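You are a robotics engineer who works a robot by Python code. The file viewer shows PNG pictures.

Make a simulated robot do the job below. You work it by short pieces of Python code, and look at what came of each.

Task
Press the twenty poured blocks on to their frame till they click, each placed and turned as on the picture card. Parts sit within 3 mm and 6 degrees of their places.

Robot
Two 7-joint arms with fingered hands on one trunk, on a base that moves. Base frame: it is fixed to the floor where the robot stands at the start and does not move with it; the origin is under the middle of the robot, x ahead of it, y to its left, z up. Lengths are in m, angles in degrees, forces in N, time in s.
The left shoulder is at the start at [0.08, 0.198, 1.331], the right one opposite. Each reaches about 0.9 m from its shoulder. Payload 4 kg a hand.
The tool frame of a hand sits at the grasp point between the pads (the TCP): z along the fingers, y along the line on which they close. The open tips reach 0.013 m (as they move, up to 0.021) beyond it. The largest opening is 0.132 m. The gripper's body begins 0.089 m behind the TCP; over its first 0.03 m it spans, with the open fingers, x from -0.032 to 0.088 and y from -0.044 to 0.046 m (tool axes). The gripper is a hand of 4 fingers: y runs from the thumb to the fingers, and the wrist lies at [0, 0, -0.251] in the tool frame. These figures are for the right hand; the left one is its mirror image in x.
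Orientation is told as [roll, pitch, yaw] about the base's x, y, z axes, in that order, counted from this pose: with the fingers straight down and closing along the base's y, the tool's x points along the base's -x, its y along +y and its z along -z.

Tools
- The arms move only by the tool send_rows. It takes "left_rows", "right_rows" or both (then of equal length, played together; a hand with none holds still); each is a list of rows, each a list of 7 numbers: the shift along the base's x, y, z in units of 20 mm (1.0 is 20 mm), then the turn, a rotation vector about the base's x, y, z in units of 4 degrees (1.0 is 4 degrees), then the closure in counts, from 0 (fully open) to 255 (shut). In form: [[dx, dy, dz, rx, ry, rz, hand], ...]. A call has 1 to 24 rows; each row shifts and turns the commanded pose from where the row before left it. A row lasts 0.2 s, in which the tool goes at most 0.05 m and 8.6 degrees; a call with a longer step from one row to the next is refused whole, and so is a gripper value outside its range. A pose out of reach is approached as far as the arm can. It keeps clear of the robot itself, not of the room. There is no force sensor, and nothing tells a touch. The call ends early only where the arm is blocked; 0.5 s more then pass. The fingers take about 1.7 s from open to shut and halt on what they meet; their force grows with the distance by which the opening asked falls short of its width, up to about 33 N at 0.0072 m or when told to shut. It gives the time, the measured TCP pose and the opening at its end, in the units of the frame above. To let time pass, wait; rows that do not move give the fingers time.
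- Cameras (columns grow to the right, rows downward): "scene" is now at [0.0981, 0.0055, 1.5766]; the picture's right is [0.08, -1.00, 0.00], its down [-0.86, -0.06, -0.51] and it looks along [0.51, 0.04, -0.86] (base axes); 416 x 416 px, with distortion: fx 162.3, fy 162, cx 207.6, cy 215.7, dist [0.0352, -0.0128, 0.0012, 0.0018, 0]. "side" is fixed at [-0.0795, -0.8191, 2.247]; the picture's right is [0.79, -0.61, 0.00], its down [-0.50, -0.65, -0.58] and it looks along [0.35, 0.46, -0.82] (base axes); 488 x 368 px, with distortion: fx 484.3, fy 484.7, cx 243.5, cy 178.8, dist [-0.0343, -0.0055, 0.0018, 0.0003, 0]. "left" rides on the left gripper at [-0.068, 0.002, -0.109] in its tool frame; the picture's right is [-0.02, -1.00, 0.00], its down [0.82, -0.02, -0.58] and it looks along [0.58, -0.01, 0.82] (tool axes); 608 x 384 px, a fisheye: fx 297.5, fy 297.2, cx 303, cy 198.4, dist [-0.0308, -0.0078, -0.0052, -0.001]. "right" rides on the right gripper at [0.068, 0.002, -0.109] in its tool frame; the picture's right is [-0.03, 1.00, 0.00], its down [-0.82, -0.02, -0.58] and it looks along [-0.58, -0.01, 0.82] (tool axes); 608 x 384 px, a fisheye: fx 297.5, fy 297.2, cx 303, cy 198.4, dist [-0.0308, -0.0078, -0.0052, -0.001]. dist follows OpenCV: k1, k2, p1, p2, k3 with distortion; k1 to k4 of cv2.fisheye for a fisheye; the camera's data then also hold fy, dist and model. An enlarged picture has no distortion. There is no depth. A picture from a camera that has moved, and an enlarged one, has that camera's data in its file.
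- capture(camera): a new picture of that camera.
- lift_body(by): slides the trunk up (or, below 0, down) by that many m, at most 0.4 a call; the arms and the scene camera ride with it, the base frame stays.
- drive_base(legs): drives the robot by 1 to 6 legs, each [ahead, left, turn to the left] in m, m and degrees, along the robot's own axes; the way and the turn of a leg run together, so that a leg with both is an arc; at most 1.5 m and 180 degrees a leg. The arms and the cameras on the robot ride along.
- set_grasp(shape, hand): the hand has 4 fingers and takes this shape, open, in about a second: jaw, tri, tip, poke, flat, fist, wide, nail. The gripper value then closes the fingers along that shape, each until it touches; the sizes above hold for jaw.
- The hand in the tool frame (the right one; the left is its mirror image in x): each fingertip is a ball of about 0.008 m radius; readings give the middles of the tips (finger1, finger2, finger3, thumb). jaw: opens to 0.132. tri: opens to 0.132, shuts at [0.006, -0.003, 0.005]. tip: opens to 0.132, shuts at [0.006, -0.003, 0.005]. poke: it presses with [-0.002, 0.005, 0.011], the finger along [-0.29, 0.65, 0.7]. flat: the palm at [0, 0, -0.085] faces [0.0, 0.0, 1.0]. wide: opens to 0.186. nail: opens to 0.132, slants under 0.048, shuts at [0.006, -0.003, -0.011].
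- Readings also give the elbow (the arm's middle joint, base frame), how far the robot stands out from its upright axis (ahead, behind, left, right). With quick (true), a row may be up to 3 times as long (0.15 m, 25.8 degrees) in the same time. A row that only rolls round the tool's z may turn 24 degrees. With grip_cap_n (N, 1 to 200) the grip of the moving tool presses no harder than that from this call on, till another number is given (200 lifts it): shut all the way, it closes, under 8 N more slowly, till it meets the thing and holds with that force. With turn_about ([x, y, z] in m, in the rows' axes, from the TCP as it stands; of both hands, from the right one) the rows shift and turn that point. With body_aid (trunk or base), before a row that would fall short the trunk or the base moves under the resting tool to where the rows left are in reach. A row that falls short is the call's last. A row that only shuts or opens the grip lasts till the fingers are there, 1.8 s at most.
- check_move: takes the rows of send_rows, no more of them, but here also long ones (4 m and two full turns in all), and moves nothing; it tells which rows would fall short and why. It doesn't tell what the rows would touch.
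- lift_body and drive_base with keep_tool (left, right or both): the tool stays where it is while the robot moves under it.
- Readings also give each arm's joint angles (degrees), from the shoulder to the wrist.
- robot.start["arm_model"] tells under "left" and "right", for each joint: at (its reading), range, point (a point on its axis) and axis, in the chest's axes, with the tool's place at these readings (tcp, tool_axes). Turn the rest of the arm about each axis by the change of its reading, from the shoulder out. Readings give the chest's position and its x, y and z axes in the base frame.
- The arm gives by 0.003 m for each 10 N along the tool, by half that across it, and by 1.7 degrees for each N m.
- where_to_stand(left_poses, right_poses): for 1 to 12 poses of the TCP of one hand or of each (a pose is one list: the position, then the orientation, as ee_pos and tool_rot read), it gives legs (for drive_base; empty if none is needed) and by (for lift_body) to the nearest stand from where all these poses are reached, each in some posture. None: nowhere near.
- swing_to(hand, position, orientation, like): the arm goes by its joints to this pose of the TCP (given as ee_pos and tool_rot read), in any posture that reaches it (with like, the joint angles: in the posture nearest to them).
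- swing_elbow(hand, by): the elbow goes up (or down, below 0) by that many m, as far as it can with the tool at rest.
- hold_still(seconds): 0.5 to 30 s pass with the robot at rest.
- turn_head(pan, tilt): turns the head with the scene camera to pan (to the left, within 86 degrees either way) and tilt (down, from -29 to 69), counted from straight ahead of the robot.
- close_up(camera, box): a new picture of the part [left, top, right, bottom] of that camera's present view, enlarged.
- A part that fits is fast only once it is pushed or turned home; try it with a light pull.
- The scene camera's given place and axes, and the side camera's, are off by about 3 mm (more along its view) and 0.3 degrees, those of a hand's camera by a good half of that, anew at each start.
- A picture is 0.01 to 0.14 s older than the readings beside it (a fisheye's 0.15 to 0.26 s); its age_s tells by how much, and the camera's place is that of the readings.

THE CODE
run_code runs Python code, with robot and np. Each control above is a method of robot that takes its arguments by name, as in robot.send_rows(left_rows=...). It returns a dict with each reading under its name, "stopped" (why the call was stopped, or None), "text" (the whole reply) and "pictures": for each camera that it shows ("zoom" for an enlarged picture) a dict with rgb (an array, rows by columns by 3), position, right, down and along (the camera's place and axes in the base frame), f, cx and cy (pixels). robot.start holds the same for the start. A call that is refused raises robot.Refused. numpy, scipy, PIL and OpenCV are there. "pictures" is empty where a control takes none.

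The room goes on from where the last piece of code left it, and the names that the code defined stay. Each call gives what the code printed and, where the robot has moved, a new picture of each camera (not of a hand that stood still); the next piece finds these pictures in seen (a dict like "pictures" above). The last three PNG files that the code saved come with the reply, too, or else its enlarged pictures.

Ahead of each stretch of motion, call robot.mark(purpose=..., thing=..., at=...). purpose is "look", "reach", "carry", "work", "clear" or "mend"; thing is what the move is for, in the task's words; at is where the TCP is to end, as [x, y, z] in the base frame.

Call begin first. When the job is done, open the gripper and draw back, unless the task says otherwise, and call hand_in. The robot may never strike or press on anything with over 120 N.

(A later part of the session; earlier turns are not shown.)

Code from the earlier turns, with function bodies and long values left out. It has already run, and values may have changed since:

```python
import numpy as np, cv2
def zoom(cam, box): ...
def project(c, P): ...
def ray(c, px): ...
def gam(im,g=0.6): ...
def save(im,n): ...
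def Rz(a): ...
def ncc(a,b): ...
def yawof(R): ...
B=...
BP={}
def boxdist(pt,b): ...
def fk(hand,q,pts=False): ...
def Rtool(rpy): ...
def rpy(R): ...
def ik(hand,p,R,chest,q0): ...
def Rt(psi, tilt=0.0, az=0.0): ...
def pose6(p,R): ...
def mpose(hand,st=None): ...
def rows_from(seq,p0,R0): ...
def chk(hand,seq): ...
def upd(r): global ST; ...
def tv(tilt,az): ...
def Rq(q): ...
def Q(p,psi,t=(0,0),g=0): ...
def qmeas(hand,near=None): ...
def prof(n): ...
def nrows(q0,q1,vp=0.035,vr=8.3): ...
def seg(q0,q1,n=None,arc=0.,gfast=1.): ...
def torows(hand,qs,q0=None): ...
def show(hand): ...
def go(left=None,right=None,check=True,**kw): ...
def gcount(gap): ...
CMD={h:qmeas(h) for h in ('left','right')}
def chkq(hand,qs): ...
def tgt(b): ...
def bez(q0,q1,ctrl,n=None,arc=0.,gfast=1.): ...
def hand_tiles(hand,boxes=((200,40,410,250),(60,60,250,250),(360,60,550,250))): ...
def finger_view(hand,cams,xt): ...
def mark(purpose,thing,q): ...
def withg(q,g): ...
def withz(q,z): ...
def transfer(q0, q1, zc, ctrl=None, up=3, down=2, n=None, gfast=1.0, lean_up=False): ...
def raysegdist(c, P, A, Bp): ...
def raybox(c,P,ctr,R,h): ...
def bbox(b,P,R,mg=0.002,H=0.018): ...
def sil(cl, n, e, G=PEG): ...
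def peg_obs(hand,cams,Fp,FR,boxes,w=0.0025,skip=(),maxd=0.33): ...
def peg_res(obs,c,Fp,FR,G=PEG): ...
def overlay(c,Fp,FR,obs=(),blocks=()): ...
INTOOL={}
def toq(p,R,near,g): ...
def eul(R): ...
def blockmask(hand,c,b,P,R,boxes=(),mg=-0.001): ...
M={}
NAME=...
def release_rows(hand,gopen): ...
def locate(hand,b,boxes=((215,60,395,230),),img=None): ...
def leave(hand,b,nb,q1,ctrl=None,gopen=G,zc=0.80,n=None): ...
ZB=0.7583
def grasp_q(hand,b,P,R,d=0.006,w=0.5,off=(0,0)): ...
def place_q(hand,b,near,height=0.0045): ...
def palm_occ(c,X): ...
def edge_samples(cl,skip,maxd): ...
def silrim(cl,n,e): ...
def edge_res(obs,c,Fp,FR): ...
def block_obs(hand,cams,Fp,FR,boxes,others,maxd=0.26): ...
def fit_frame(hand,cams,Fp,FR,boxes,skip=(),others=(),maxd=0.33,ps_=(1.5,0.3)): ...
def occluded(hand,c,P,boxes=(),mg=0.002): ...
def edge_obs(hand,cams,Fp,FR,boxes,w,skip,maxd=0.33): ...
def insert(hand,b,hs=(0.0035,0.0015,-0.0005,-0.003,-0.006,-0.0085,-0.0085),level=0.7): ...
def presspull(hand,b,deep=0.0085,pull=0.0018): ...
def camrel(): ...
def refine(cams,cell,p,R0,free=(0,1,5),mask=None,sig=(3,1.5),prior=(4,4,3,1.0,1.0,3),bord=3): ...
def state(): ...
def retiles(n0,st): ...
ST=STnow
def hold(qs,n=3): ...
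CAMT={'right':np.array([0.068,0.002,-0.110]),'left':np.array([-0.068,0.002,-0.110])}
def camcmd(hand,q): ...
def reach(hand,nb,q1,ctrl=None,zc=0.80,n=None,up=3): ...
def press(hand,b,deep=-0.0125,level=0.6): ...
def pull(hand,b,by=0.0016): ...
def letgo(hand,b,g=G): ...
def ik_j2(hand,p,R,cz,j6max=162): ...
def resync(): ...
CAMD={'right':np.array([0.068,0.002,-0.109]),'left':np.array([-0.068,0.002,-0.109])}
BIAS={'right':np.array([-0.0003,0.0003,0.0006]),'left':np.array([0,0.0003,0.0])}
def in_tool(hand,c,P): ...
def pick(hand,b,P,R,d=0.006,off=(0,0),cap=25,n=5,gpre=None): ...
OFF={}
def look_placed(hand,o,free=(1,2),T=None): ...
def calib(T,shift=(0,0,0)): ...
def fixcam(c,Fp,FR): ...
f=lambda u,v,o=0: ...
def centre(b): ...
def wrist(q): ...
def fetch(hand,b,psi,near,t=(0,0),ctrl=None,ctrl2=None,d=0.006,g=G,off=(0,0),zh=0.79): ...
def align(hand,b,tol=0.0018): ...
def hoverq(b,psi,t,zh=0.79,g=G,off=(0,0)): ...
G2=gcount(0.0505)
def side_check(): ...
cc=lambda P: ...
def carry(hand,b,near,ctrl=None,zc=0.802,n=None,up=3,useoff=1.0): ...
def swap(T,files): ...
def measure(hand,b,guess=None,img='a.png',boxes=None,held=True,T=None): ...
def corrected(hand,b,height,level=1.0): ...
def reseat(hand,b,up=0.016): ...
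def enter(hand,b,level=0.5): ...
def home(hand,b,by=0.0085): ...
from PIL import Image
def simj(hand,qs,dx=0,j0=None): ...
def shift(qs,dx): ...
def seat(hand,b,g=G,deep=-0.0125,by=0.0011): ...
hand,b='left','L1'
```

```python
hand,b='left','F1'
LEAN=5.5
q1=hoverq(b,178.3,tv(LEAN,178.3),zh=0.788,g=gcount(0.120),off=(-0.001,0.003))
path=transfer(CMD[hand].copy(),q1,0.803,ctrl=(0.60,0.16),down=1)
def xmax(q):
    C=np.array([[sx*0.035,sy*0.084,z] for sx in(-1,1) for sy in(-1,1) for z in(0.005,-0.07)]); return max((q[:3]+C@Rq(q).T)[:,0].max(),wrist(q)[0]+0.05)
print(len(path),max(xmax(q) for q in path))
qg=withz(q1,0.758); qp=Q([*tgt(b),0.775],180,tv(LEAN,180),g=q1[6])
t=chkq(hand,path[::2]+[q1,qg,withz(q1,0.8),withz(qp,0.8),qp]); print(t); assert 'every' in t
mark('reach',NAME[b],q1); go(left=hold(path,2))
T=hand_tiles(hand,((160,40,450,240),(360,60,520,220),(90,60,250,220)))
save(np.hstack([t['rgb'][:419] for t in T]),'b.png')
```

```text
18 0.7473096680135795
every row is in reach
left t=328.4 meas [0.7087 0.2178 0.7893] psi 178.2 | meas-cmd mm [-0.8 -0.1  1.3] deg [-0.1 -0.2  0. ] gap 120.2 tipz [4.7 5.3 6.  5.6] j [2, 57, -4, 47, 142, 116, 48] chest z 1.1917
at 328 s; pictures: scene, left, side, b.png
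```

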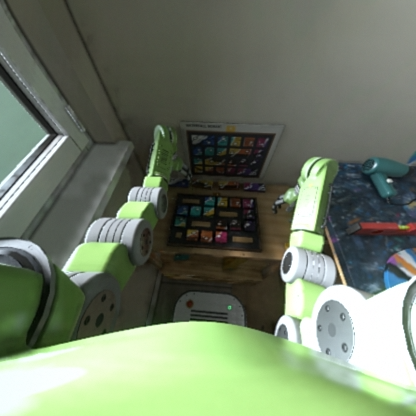

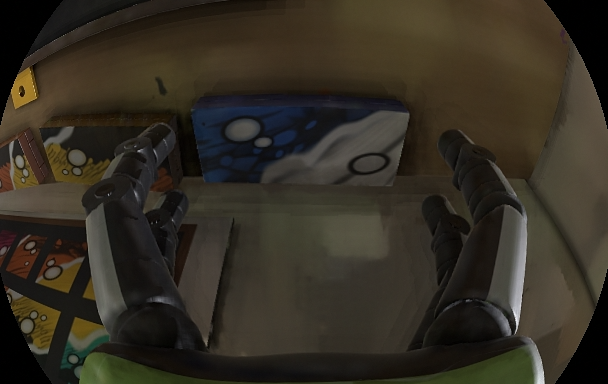

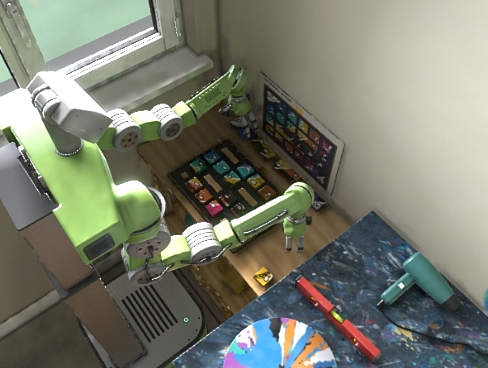

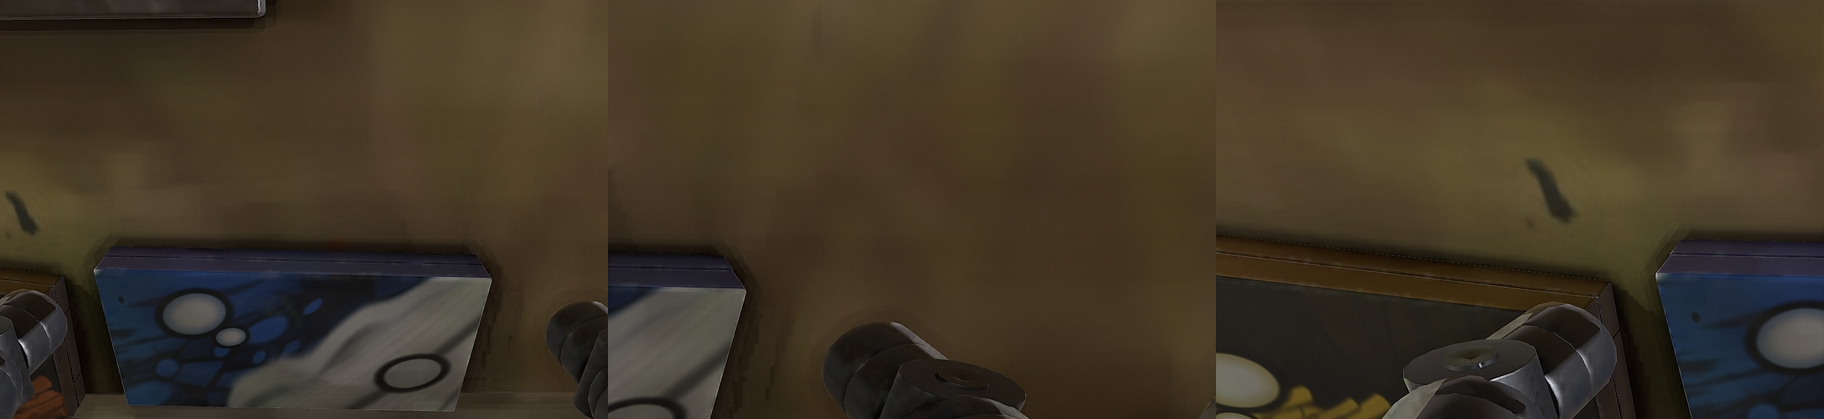

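```python
P2,R2,sc2=locate(hand,'F2',boxes=((30,70,200,240),),img='r.png'); T2_=M['T']
P,R,sc=locate(hand,'F1',boxes=((175,20,425,270),),img='l.png')
p,Rh=mpose(hand)
def corners(b,P,R,h=0):
    L=0.056 if B[b][0][2]==2 else 0.024
    return np.array([P+R@[sx*0.024,sy*L,h] for sx,sy in((-1,-1),(1,-1),(1,1),(-1,1))])
print(corners('F1',P,R).round(4)); print(corners('F2',P2,R2).round(4))
print('in tool F1',(in_tool(hand,M['T'][0],P)*1000).round(1)); print(ST['left_fingertips'])
Tz=hand_tiles(hand,((80,110,200,230),(420,110,540,230)))
save(np.hstack([gam(t['rgb']) if True else t['rgb'] for t in Tz]),'b.png')
print(CAMD,BIAS,CAMT)
```

```text
F2 at [0.7101 0.0865 0.7587] d [-0.6  2.5] yaw 172.4 (172.2) sc 0.968
F1 at [0.7111 0.2166 0.7575] d [0.1 1.7] yaw -1.7 (-1.7) sc 0.980
[[0.6854 0.1613 0.7575]
 [0.7334 0.1599 0.7575]
 [0.7367 0.2718 0.7575]
 [0.6887 0.2732 0.7575]]
[[0.7413 0.1388 0.7587]
 [0.6937 0.1452 0.7587]
 [0.6789 0.0341 0.7587]
 [0.7265 0.0278 0.7587]]
in tool F1 [-0.4  3.8 31. ]
[[-0.0181, 0.0674, 0.0047], [0.0181, 0.0682, 0.0053], [0.0176, -0.0683, 0.006], [-0.0188, -0.0683, 0.0056]]
{'right': array([ 0.068,  0.002, -0.109]), 'left': array([-0.068,  0.002, -0.109])} {'right': array([-0.0003,  0.0003,  0.0006]), 'left': array([ 0.0003, -0.0014,  0.0006])} {'right': array([ 0.068,  0.002, -0.11 ]), 'left': array([-0.068,  0.002, -0.11 ])}
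at 328 s; pictures: r.png, l.png, b.png
```

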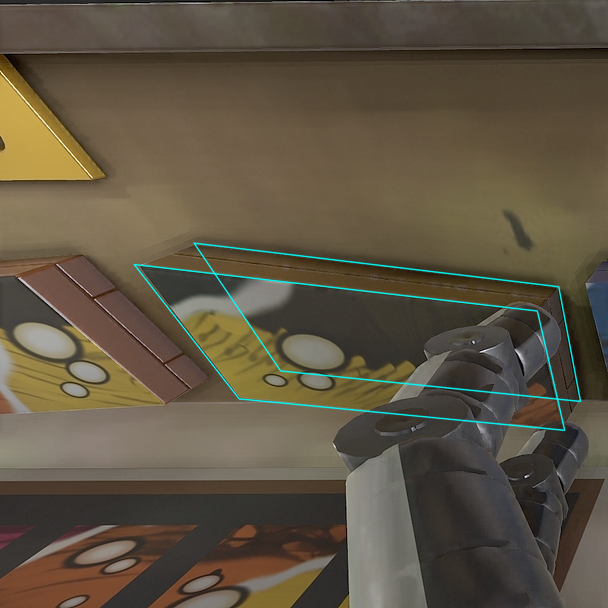

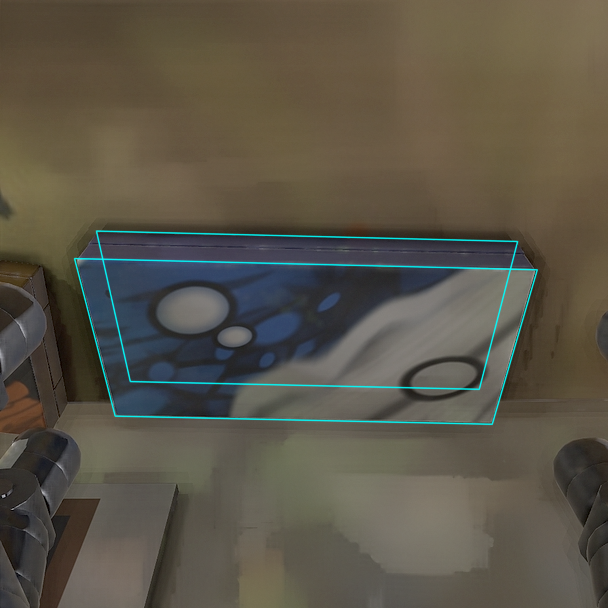

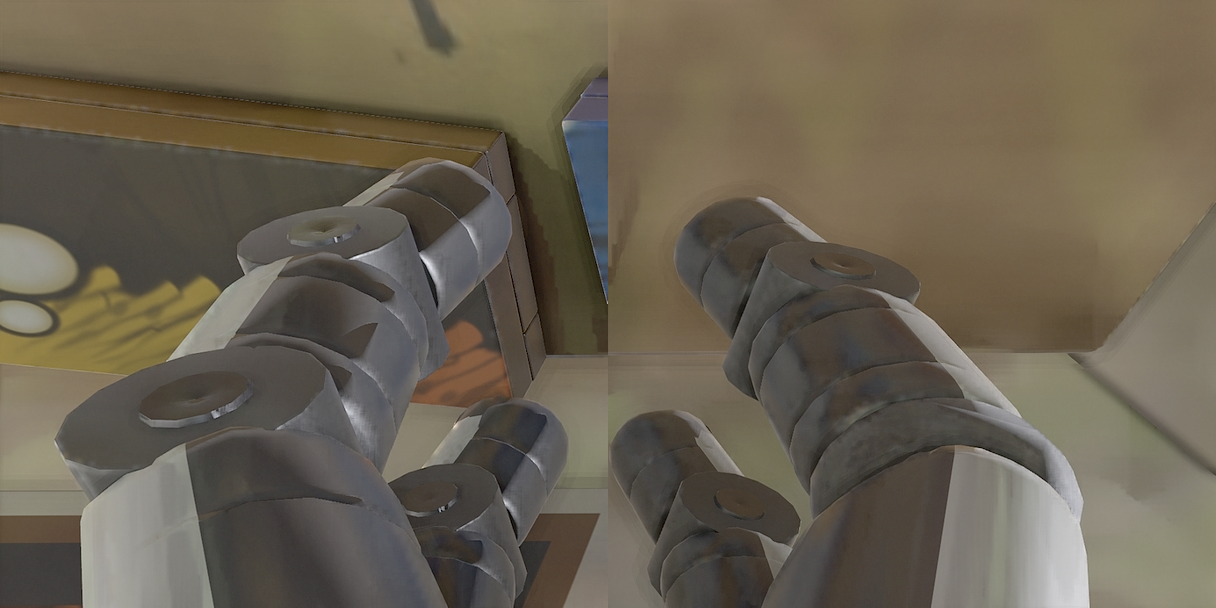

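```python
def tool_hit(c,px,xt):
    p,Rh=mpose('left'); d=Rh.T@ray(c,px); o=CAMD['left']; t=(xt-o[0])/d[0]; return o+t*d
for xt in(-0.026,-0.028,-0.030):
    print(xt,(tool_hit(Tz[0],(323,233),xt)*1000).round(1),(tool_hit(Tz[1],(236,266),xt)*1000).round(1),(tool_hit(Tz[0],(196,397),xt)*1000).round(1))
for xt in(0.010,0.008):
    print(xt,(tool_hit(Tz[0],(431,495),xt)*1000).round(1),(tool_hit(Tz[1],(130,504),xt)*1000).round(1))
p,Rh=mpose('left')
for c in Tz:
    print([project(c,c['position']+Rh@(np.array(t)-CAMD['left'])).round() for t in ST['left_fingertips']])
```

```text
-0.026 [-26.   67.  -16.6] [-26.  -69.8 -15.1] [-26.   60.1 -47.7]
-0.028 [-28.   63.9 -21. ] [-28.  -66.4 -19.5] [-28.   57.3 -50.6]
-0.03 [-30.   60.8 -25.4] [-30.  -62.9 -24. ] [-30.   54.5 -53.5]
0.01 [ 10.   66.4 -16.3] [ 10.  -69.3 -16.5]
0.008 [  8.   64.7 -18.6] [  8.  -67.5 -18.9]
[array([432., 223.]), array([499., 445.]), array([1390.,  458.]), array([1474.,  239.])]
[array([-832.,  235.]), array([-771.,  439.]), array([ 46., 451.]), array([123., 250.])]
at 328 s; pictures: none, as the robot has not moved
```

```python
Tg=zoom(hand,(145,95,225,175))
im=gam(Tg['rgb']).copy()
for bb,PP,RR in(('F1',P,R),('F2',P2,R2)):
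    for h in(0,-0.018):
        for u in project(Tg,corners(bb,PP,RR,h)): cv2.drawMarker(im,tuple(int(round(v)) for v in u),(255,0,0),cv2.MARKER_CROSS,9,1)
Image.fromarray(im).resize((1216,1216),Image.LANCZOS).save('b.png')
```

```text
at 328 s; pictures: b.png
```

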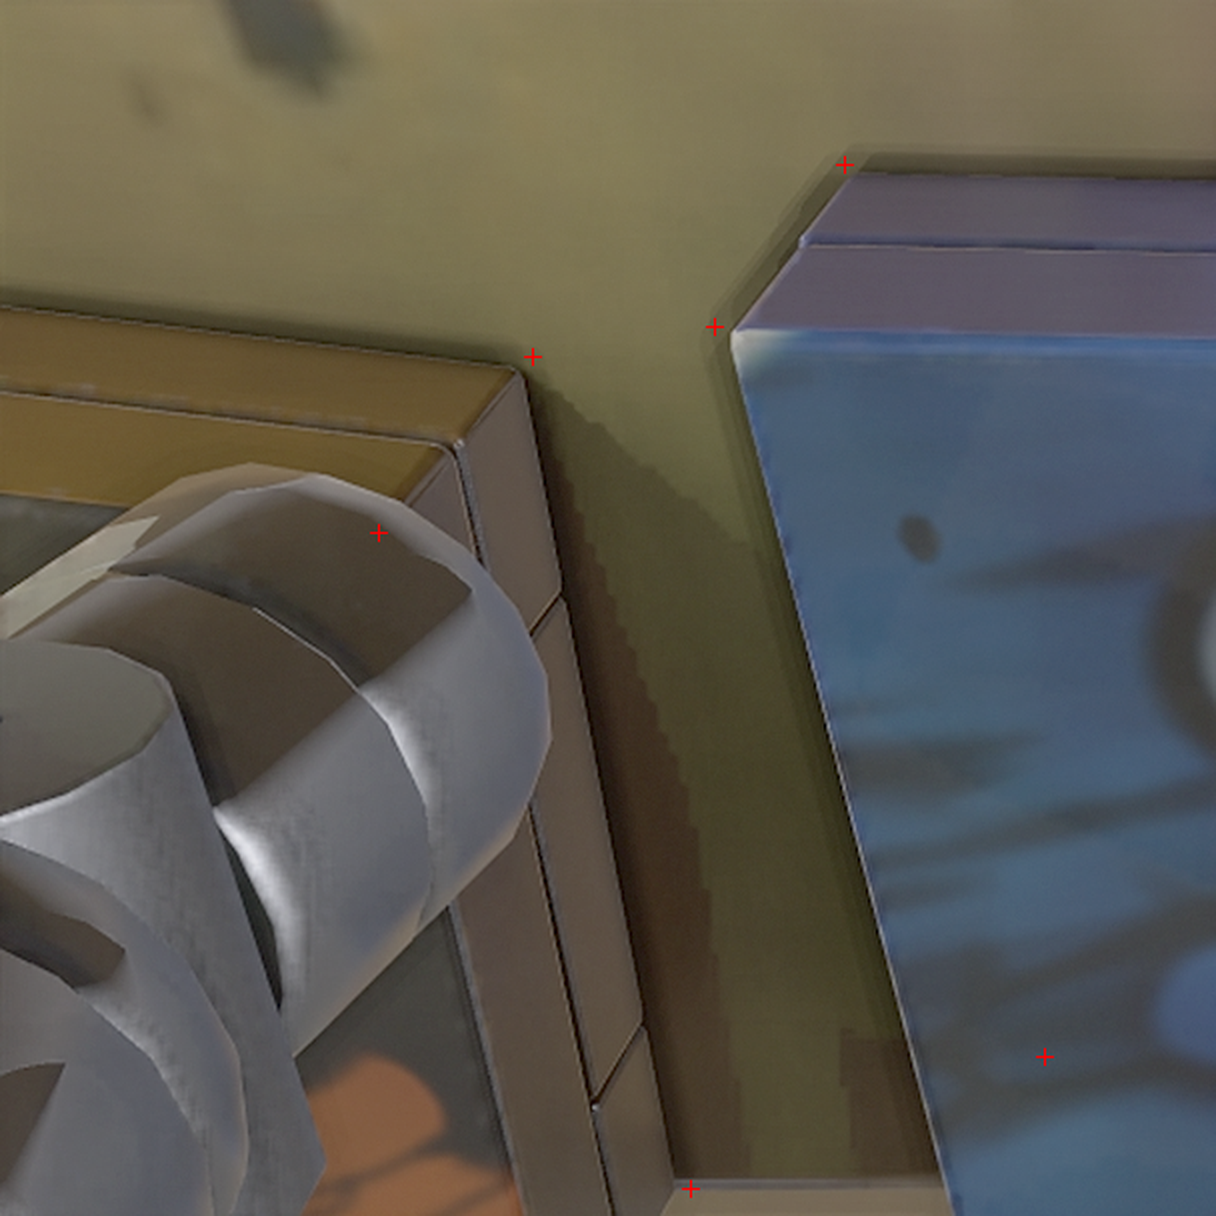

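```python
def gripq(hand,b,P,R,d,offy=0.,offx=0.):
    q=CMD[hand].copy(); Pc=q[:3]+Rq(q)@in_tool(hand,M['T'][0],P)
    m=qmeas(hand,q[3]); yw=yawof(R)+(q[3]-m[3]); dy=(yw-q[3]+45)%90-45
    assert abs(Pc[2]-ZB)<0.005; Pc[2]=0.75*Pc[2]+0.25*ZB
    qg=q.copy(); qg[3]+=dy; qg[4:6]=Rz(dy)[:2,:2]@q[4:6]; ax=Rz(((yw+45)%90)-45)
    qg[:3]=Pc+ax@[offx,offy,-d]-Rq(qg)[:,2]*0.005
    print('   block in command coordinates',Pc.round(4),'dyaw %.2f'%dy); return qg,Pc,yw
def balls(hand,P,R):
    c=M['T'][0]; p,Rh=mpose(hand); t=in_tool(hand,c,P)
    return np.array([R.T@(Rh@(np.array(f)-t)) for f in ST[hand+'_fingertips']])
qg,Pc,yw=gripq(hand,b,P,R,0.0042,offy=0.0041)
qi=withz(qg,qg[2]+0.0155); mark('reach',NAME[b],qg)
go(left=hold(seg(CMD[hand],qi,n=2),2))
P,R,sc=locate(hand,b,boxes=((165,20,445,300),),img='l.png'); print((balls(hand,P,R)*1000).round(1))
Tg=zoom(hand,(125,95,225,235)); Image.fromarray(gam(Tg['rgb'])).save('b.png')
```

```text
block in command coordinates [0.7119 0.214  0.7574] dyaw 0.12
left t=329.5 meas [0.7112 0.2172 0.7738] psi 178.2 | meas-cmd mm [-0.4 -0.9  0.1] deg [-0.2 -0.1  0. ] gap 120.2 tipz [4.7 5.3 6.  5.6] j [2, 58, -6, 45, 144, 111, 50] chest z 1.1917
F1 at [0.7104 0.2168 0.757 ] d [-0.6  1.9] yaw -1.7 (-1.7) sc 0.975
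[[-17.9 -64.5  10.9]
 [ 18.2 -65.3  13.7]
 [ 18.   71.2  12.8]
 [-18.3  71.2   9.7]]
at 329 s; pictures: scene, left, side, l.png, b.png
```

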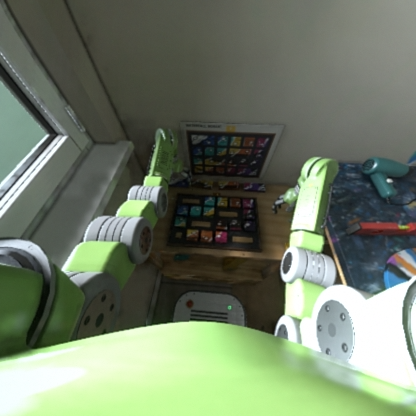

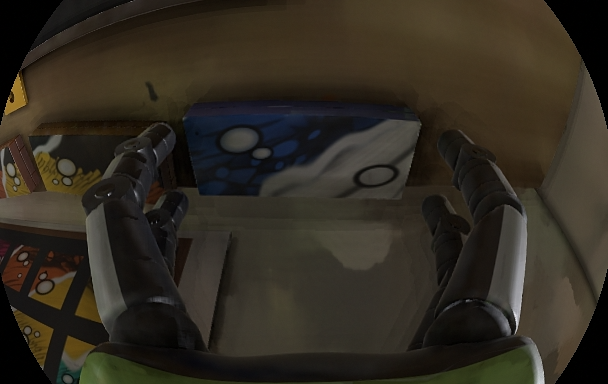

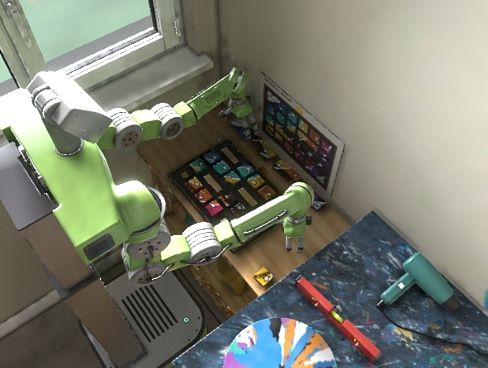

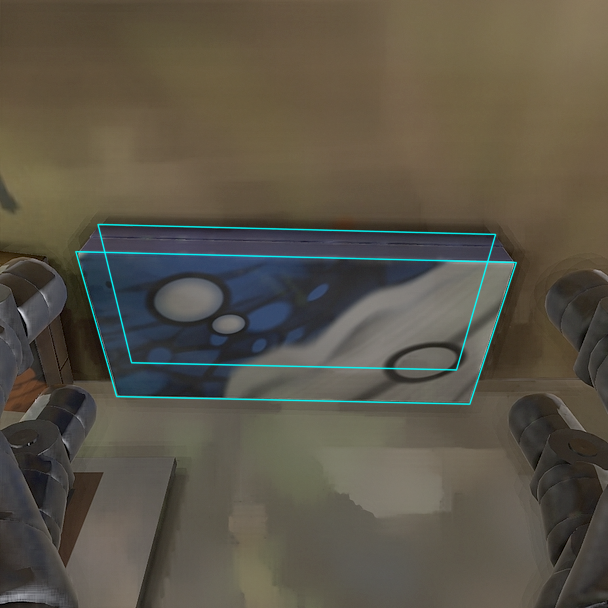

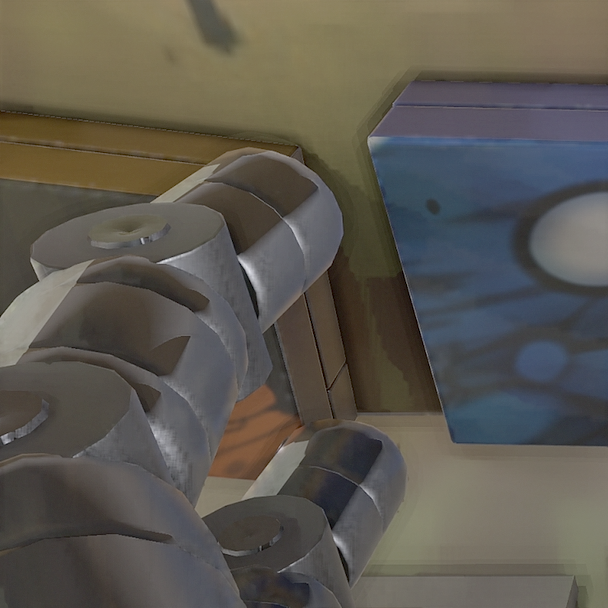

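```python
def pick2(hand,b,P,R,d=0.0042,offy=0.,offx=0.,cap=25):
    qg,Pc,yw=gripq(hand,b,P,R,d,offy,offx); q=CMD[hand].copy(); mark('reach',NAME[b],qg)
    dz=q[2]-qg[2]
    go(**{hand:[withz(qg,q[2]-0.15*dz),withz(qg,q[2]-0.55*dz),qg,qg,withg(qg,255)]},grip_cap_n=cap)
    Rh=Rq(qg); INTOOL[b]=(Rh.T@(Pc-qg[:3]),Rh.T@Rz(yw)); OFF[hand]=Pc-np.array([*BP[b][0],ZB]); centre(b)
    wd=0.048 if B[b][0][2]==1 else 0.112
    assert wd-0.008<ST[hand+'_finger_gap']<wd+0.002,'grip width'
pick2(hand,b,P,R,offy=0.0041)
P,R,sc=locate(hand,b,boxes=((150,20,460,330),),img='l.png'); print((balls(hand,P,R)*1000).round(1))
P2n,R2n,sc2=locate(hand,'F2',boxes=((10,70,180,240),),img='r.png')
```

```text
block in command coordinates [0.7117 0.2152 0.757 ] dyaw 0.06
left t=331.5 meas [0.7104 0.2184 0.7577] psi 178.2 | meas-cmd mm [-0.9 -0.9 -0.1] deg [-0.3 -0.2  0. ] gap 109.0 tipz [4.4 6.3 5.7 5.8] j [2, 59, -7, 42, 147, 107, 52] chest z 1.1917
F1 at [0.7124 0.2214 0.7595] d [1.4 6.6] yaw -2.6 (-1.7) sc 0.975
[[-18.  -60.6  -5.6]
 [ 17.9 -60.3  -4.1]
 [ 16.   60.1  -3.9]
 [-20.2  61.   -7.5]]
F2 at [0.7112 0.0865 0.7597] d [0.5 2.6] yaw 172.6 (172.2) sc 0.951
at 332 s; pictures: scene, left, side, l.png, r.png
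```

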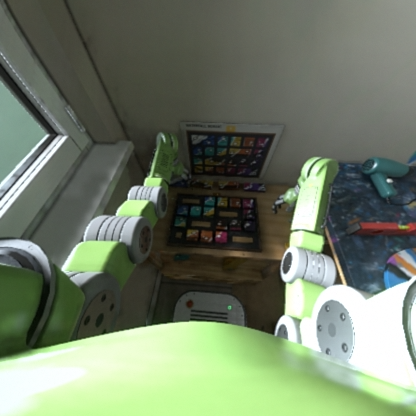

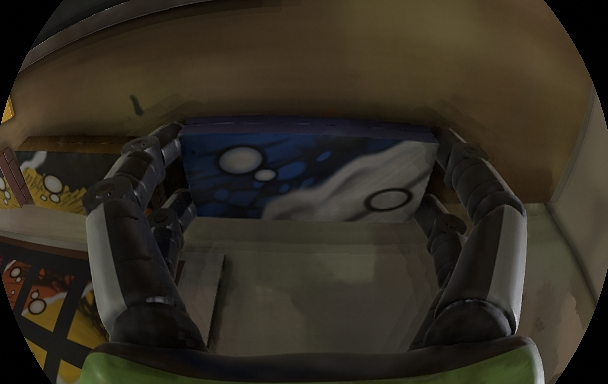

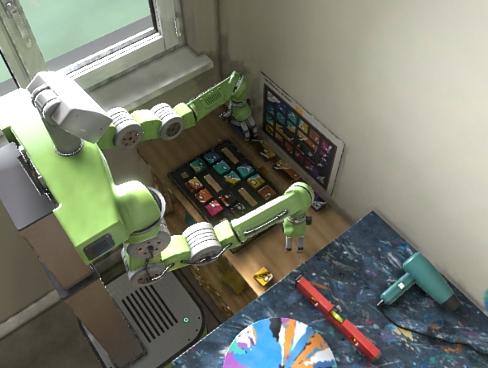

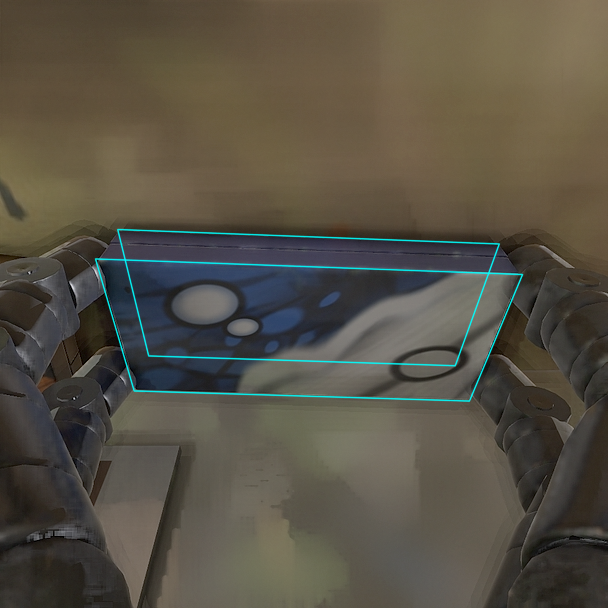

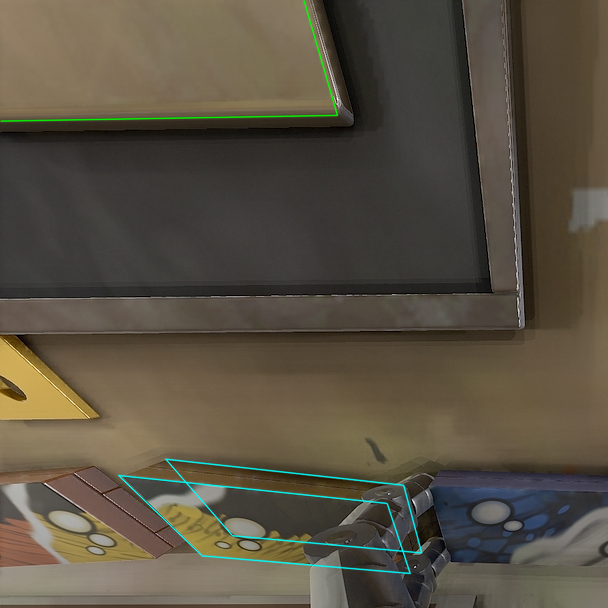

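```python
def intool_from(hand,b,P,R):
    p,Rh=mpose(hand); INTOOL[b]=(in_tool(hand,M['T'][0],P),Rh.T@R)
intool_from(hand,b,P,R); print(INTOOL[b][0])
carry(hand,b,180,useoff=0.5); state()
```

```text
[ 0.00119067 -0.00062445  0.00037156]
left t=334.3 meas [0.5819 0.1292 0.7813] psi 180.4 | meas-cmd mm [-2.2 -0.5  0.8] deg [-0.4 -0.1  0.1] gap 106.9 tipz [4.4 6.6 5.7 6.6] j [-8, 23, 13, 82, 120, 147, 39] chest z 1.1903
F1 sc 0.968 | frame [0.4887 0.0031 0.7593] [-0.07  0.14  0.04] {'blk': (40, 0.05), 'peg': (24, 0.03), 'face': (14, 0.03), 'rim': (17, 0.06)}
   REL mm [-0.59 -0.84  4.89] deg [ 0.03 -0.21 -0.21]
   in tool [ 1.2 -0.7  0.5]
   cam rel frame [ 15.55 123.03 125.8 ] block in cam [  2.12  -6.7  130.09] age 0.184
at 334 s; pictures: scene, left, side, a.png
```

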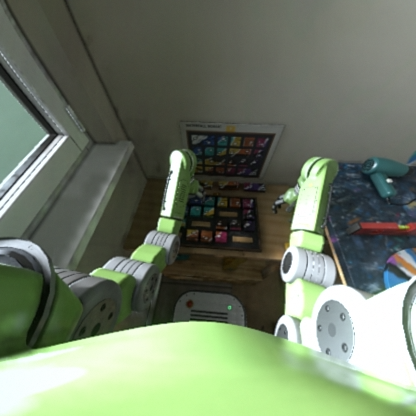

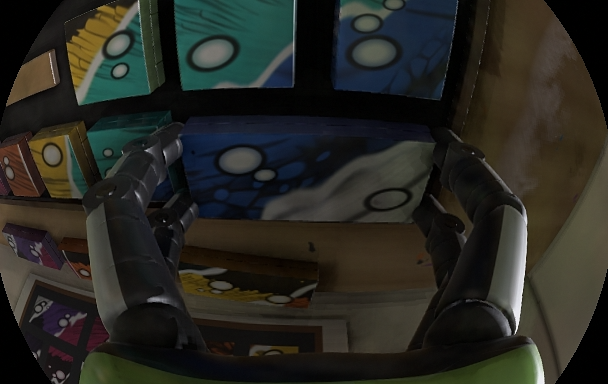

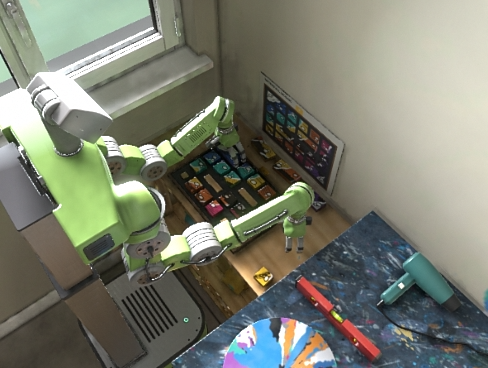

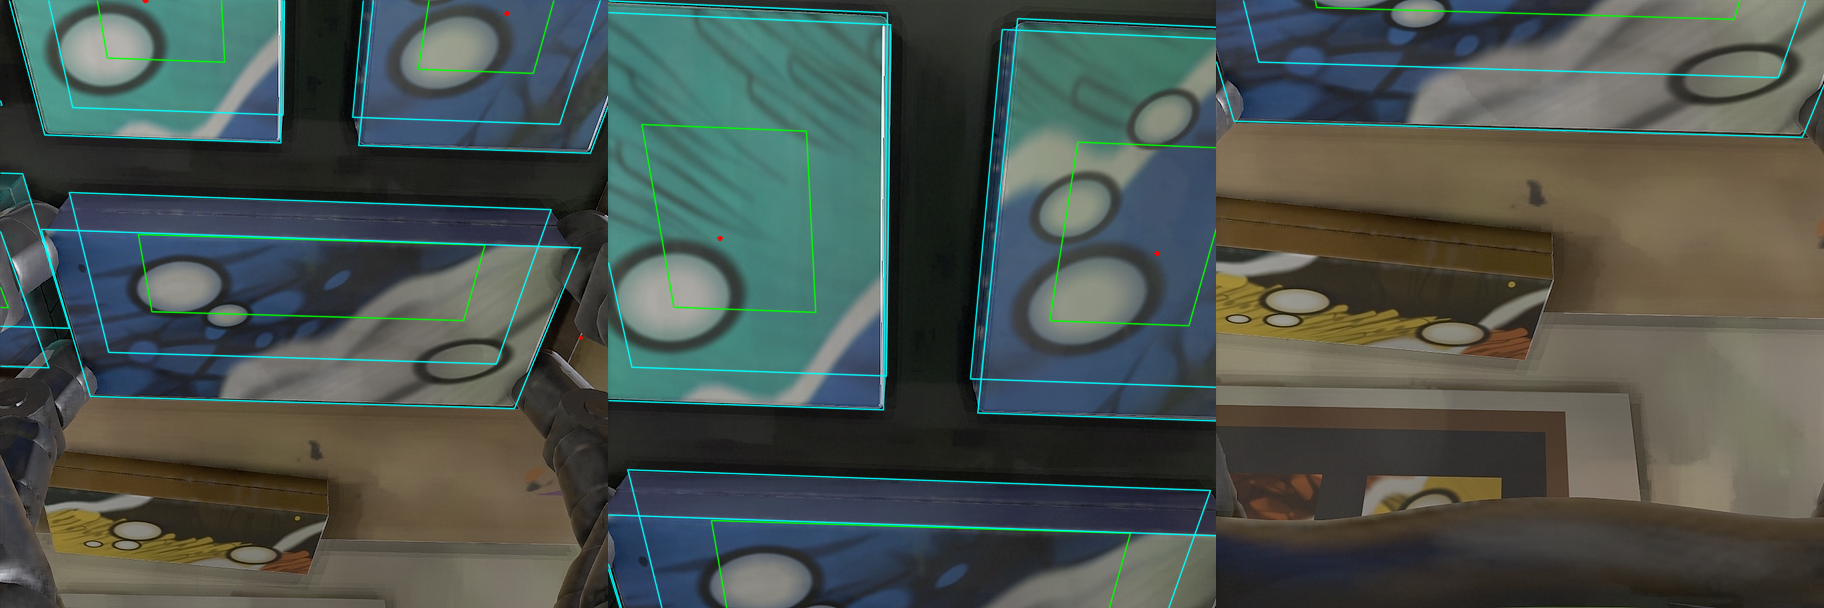

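```python
press(hand,b,deep=-0.014); state()
```

```text
left t=336.2 meas [0.583  0.1301 0.7693] psi 180.8 | meas-cmd mm [-1.7 -0.4  7.7] deg [-0.2  0.  -0.2] gap 106.8 tipz [4.4 6.2 5.7 6.6] j [-8, 24, 11, 81, 123, 143, 43] chest z 1.1908
F1 sc 0.964 | frame [0.4895 0.0031 0.7588] [0.01 0.15 0.06] {'blk': (48, 0.04), 'peg': (14, 0.02), 'face': (10, 0.03), 'rim': (26, 0.04)}
   REL mm [ 0.18 -0.02 -6.53] deg [ 0.06 -0.35  0.28]
   cam rel frame [ 15.93 122.97 113.44] block in cam [  2.24  -6.43 129.61] age 0.184
at 336 s; pictures: scene, left, side, a.png
```

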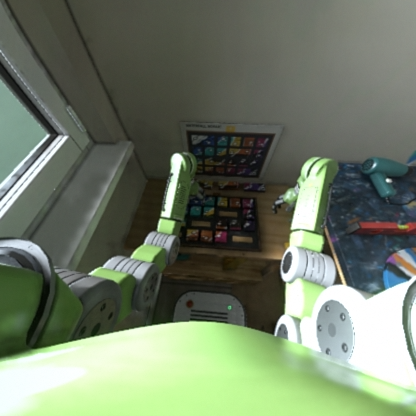

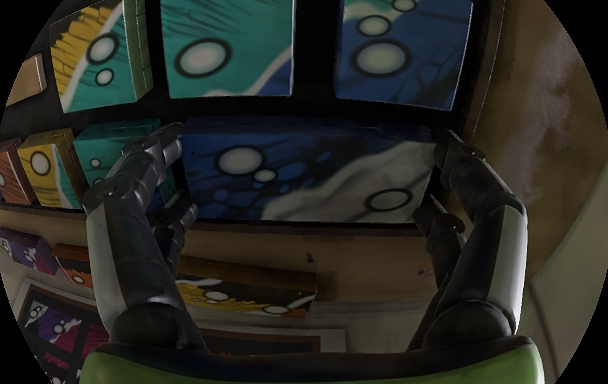

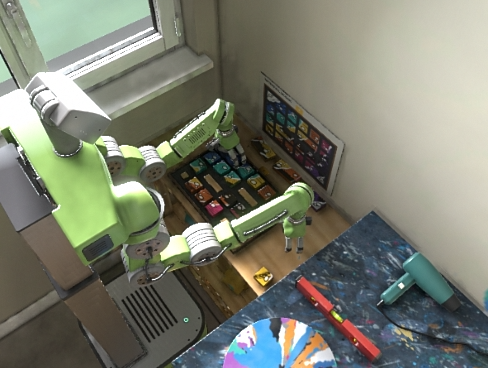

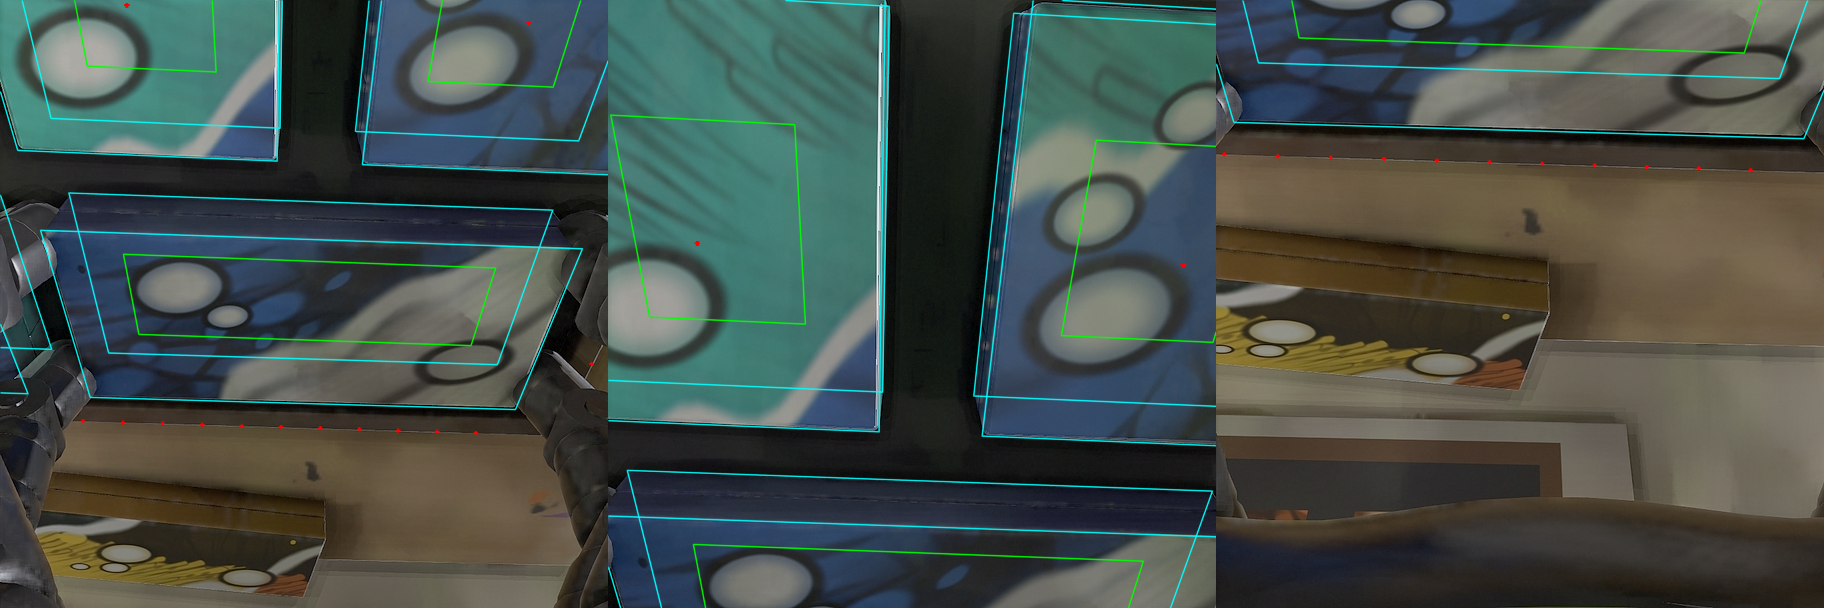

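```python
pull(hand,b,0.0011); state(); GL=39; letgo(hand,b,GL); state(); print((balls(hand,M['P'],M['R'])*1000).round(1))
Tz=hand_tiles(hand,((120,105,240,225),(390,105,510,225)))
save(np.hstack([gam(t['rgb']) for t in Tz]),'b.png')
```

```text
left t=337.3 meas [0.5834 0.1291 0.7694] psi 180.9 | meas-cmd mm [-1.3 -1.4  0.3] deg [-0.1 -0.1 -0.1] gap 106.8 tipz [4.4 6.2 5.7 6.6] j [-8, 24, 11, 81, 122, 144, 42] chest z 1.1913
F1 sc 0.963 | frame [0.4887 0.0039 0.7605] [-0.23  0.18 -0.02] {'blk': (48, 0.07), 'peg': (15, 0.02), 'face': (14, 0.02), 'rim': (25, 0.06)}
   REL mm [ 0.16  0.   -6.5 ] deg [ 0.08 -0.32  0.29]
   cam rel frame [ 16.46 123.08 114.42] block in cam [  2.18  -6.71 130.02] age 0.184
left t=338.1 meas [0.5834 0.1289 0.7695] psi 180.9 | meas-cmd mm [-1.3 -1.6  0.4] deg [-0.1 -0.1  0.2] gap 111.2 tipz [6.  6.2 6.2 6. ] j [-8, 24, 11, 81, 123, 144, 42] chest z 1.1913
F1 sc 0.963 | frame [0.4887 0.0038 0.7606] [-0.22  0.18 -0.02] {'blk': (48, 0.07), 'peg': (15, 0.02), 'face': (14, 0.02), 'rim': (25, 0.04)}
   REL mm [ 0.16 -0.   -6.5 ] deg [ 0.07 -0.31  0.28]
== F1 pressed -6.53 pulled -6.50 free -6.50 spring 0.12
   cam rel frame [ 16.5  123.2  114.54] block in cam [  2.23  -6.79 130.07] age 0.184
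[[-17.3 -63.2  -7. ]
 [ 17.8 -63.5  -4.1]
 [ 17.2  63.3  -4.4]
 [-20.1  63.7  -7.5]]
at 338 s; pictures: scene, left, side, a.png, b.png
```

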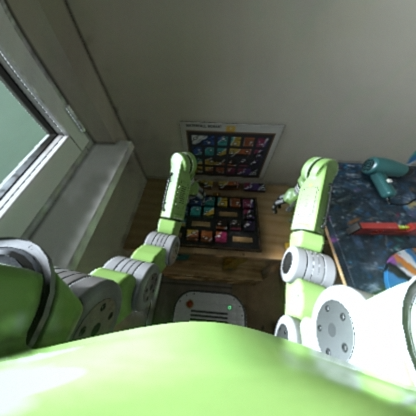

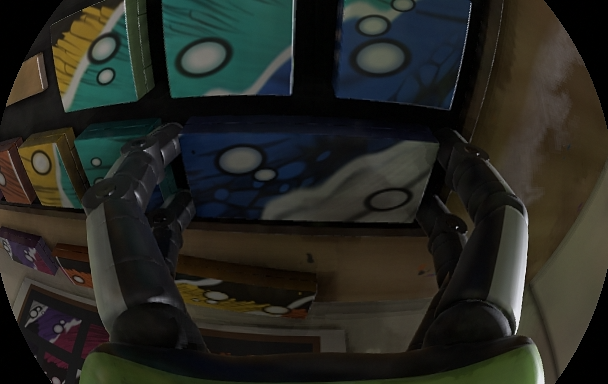

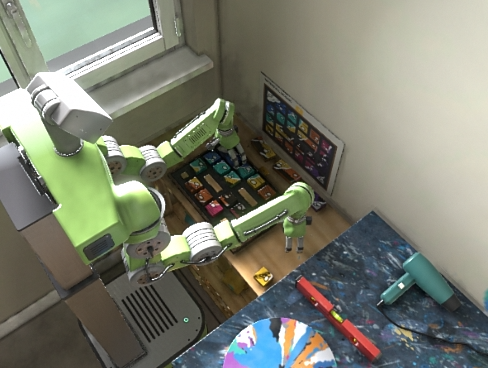

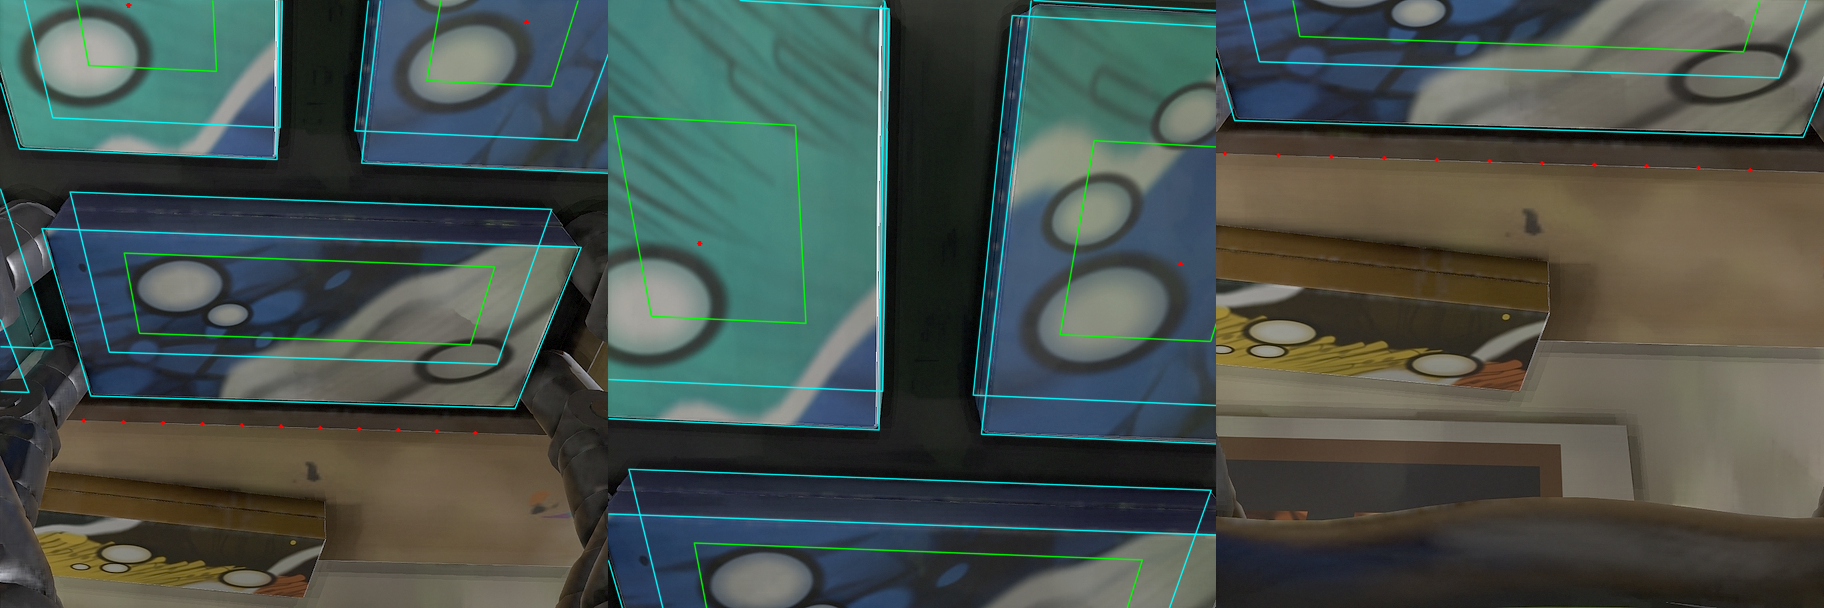

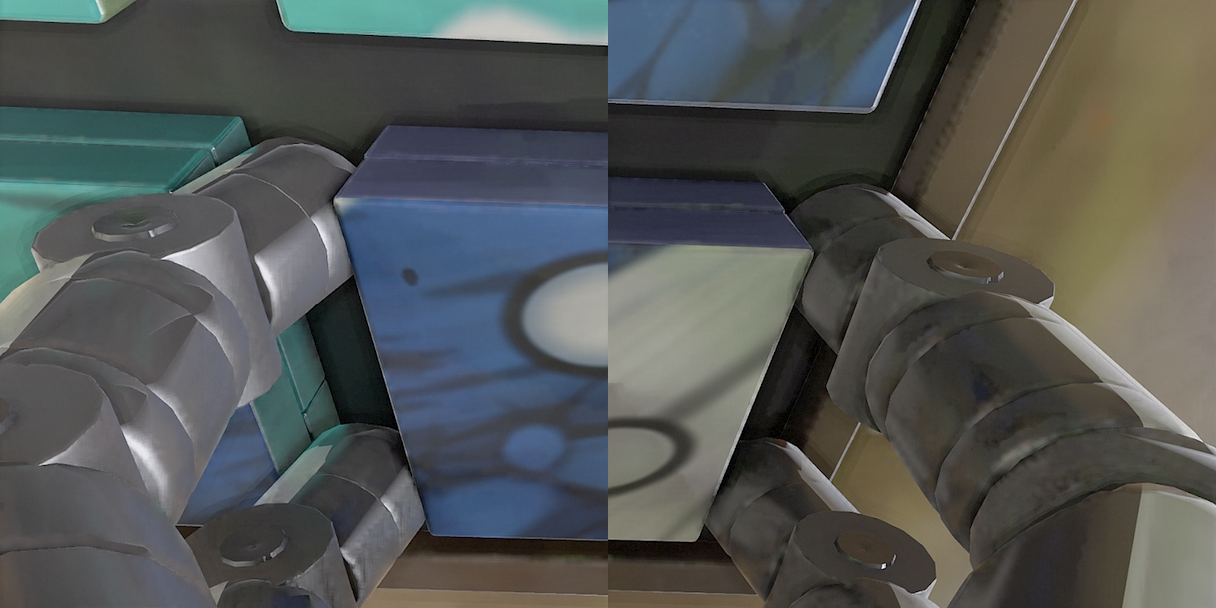

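```python
def slide_out(hand,sx=1):
    q=CMD[hand].copy(); out=[]
    for dx,dz in((0.003,0.0015),(0.010,0.006),(0.018,0.018)):
        v=q.copy(); v[0]+=sx*dx; v[2]+=dz; out.append(v)
    return out
hand,b='left','F2'
q1=hoverq(b,172.3,tv(LEAN,172.3),zh=0.786,g=gcount(0.120),off=(-0.001,0.0))
so=slide_out(hand); path=so+transfer(so[-1],q1,0.799,ctrl=(0.66,0.10),up=1,down=1)
print(len(path),max(xmax(q) for q in path))
qg=withz(q1,0.758); qp=Q([*tgt(b),0.775],0,tv(LEAN,0),g=q1[6])
t=chkq(hand,path[::2]+[q1,qg,withz(q1,0.8)]+seg(withz(q1,0.8),withz(qp,0.8),n=6)+[qp]); print(t); assert 'every' in t
mark('clear',NAME['F1'],so[-1]); mark('reach',NAME[b],q1); go(left=hold(path,2))
P,R,sc=locate(hand,b,boxes=((165,20,445,300),),img='l.png'); print((balls(hand,P,R)*1000).round(1))
T=side_check()
```

```text
11 0.7554362598847488
every row is in reach
left t=340.8 meas [0.7086 0.0831 0.7869] psi 172.5 | meas-cmd mm [-0.6 -0.9  0.9] deg [ 0.2 -0.1  0.2] gap 119.6 tipz [5.1 5.4 5.2 6.8] j [-10, 61, -6, 41, 144, 110, 57] chest z 1.1898
F2 at [0.7115 0.0854 0.7603] d [0.8 1.4] yaw 172.4 (172.2) sc 0.972
[[ 20.2  69.9  21.7]
 [-15.5  69.6  24.7]
 [-16.2 -66.   24.7]
 [ 20.2 -66.6  19.8]]
R5 [-0.73 -0.72] 0.1 (0.99)
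R3 [-0.52 -0.71] 0.2 (0.98)
R6 [-0.9  -0.31] -0.1 (0.99)
L8 [-0.59 -0.83] 0.0 (1.00)
L7 [-0.66 -0.75] -0.0 (0.99)
L4 [-0.61 -0.32] -0.1 (0.97)
L5 [-0.28 -0.9 ] 0.1 (0.99)
L2 [-0.52 -1.07] -0.0 (0.99)
L3 [-0.73 -0.49] 0.5 (0.99)
R1 [-0.37 -1.14] -0.3 (0.99)
R4 [-0.58 -0.4 ] 0.1 (0.99)
L1 [-0.71 -0.84] 0.1 (1.00)
F1 [-0.37 -1.25] 0.2 (0.99)
at 341 s; pictures: scene, left, side, l.png
```

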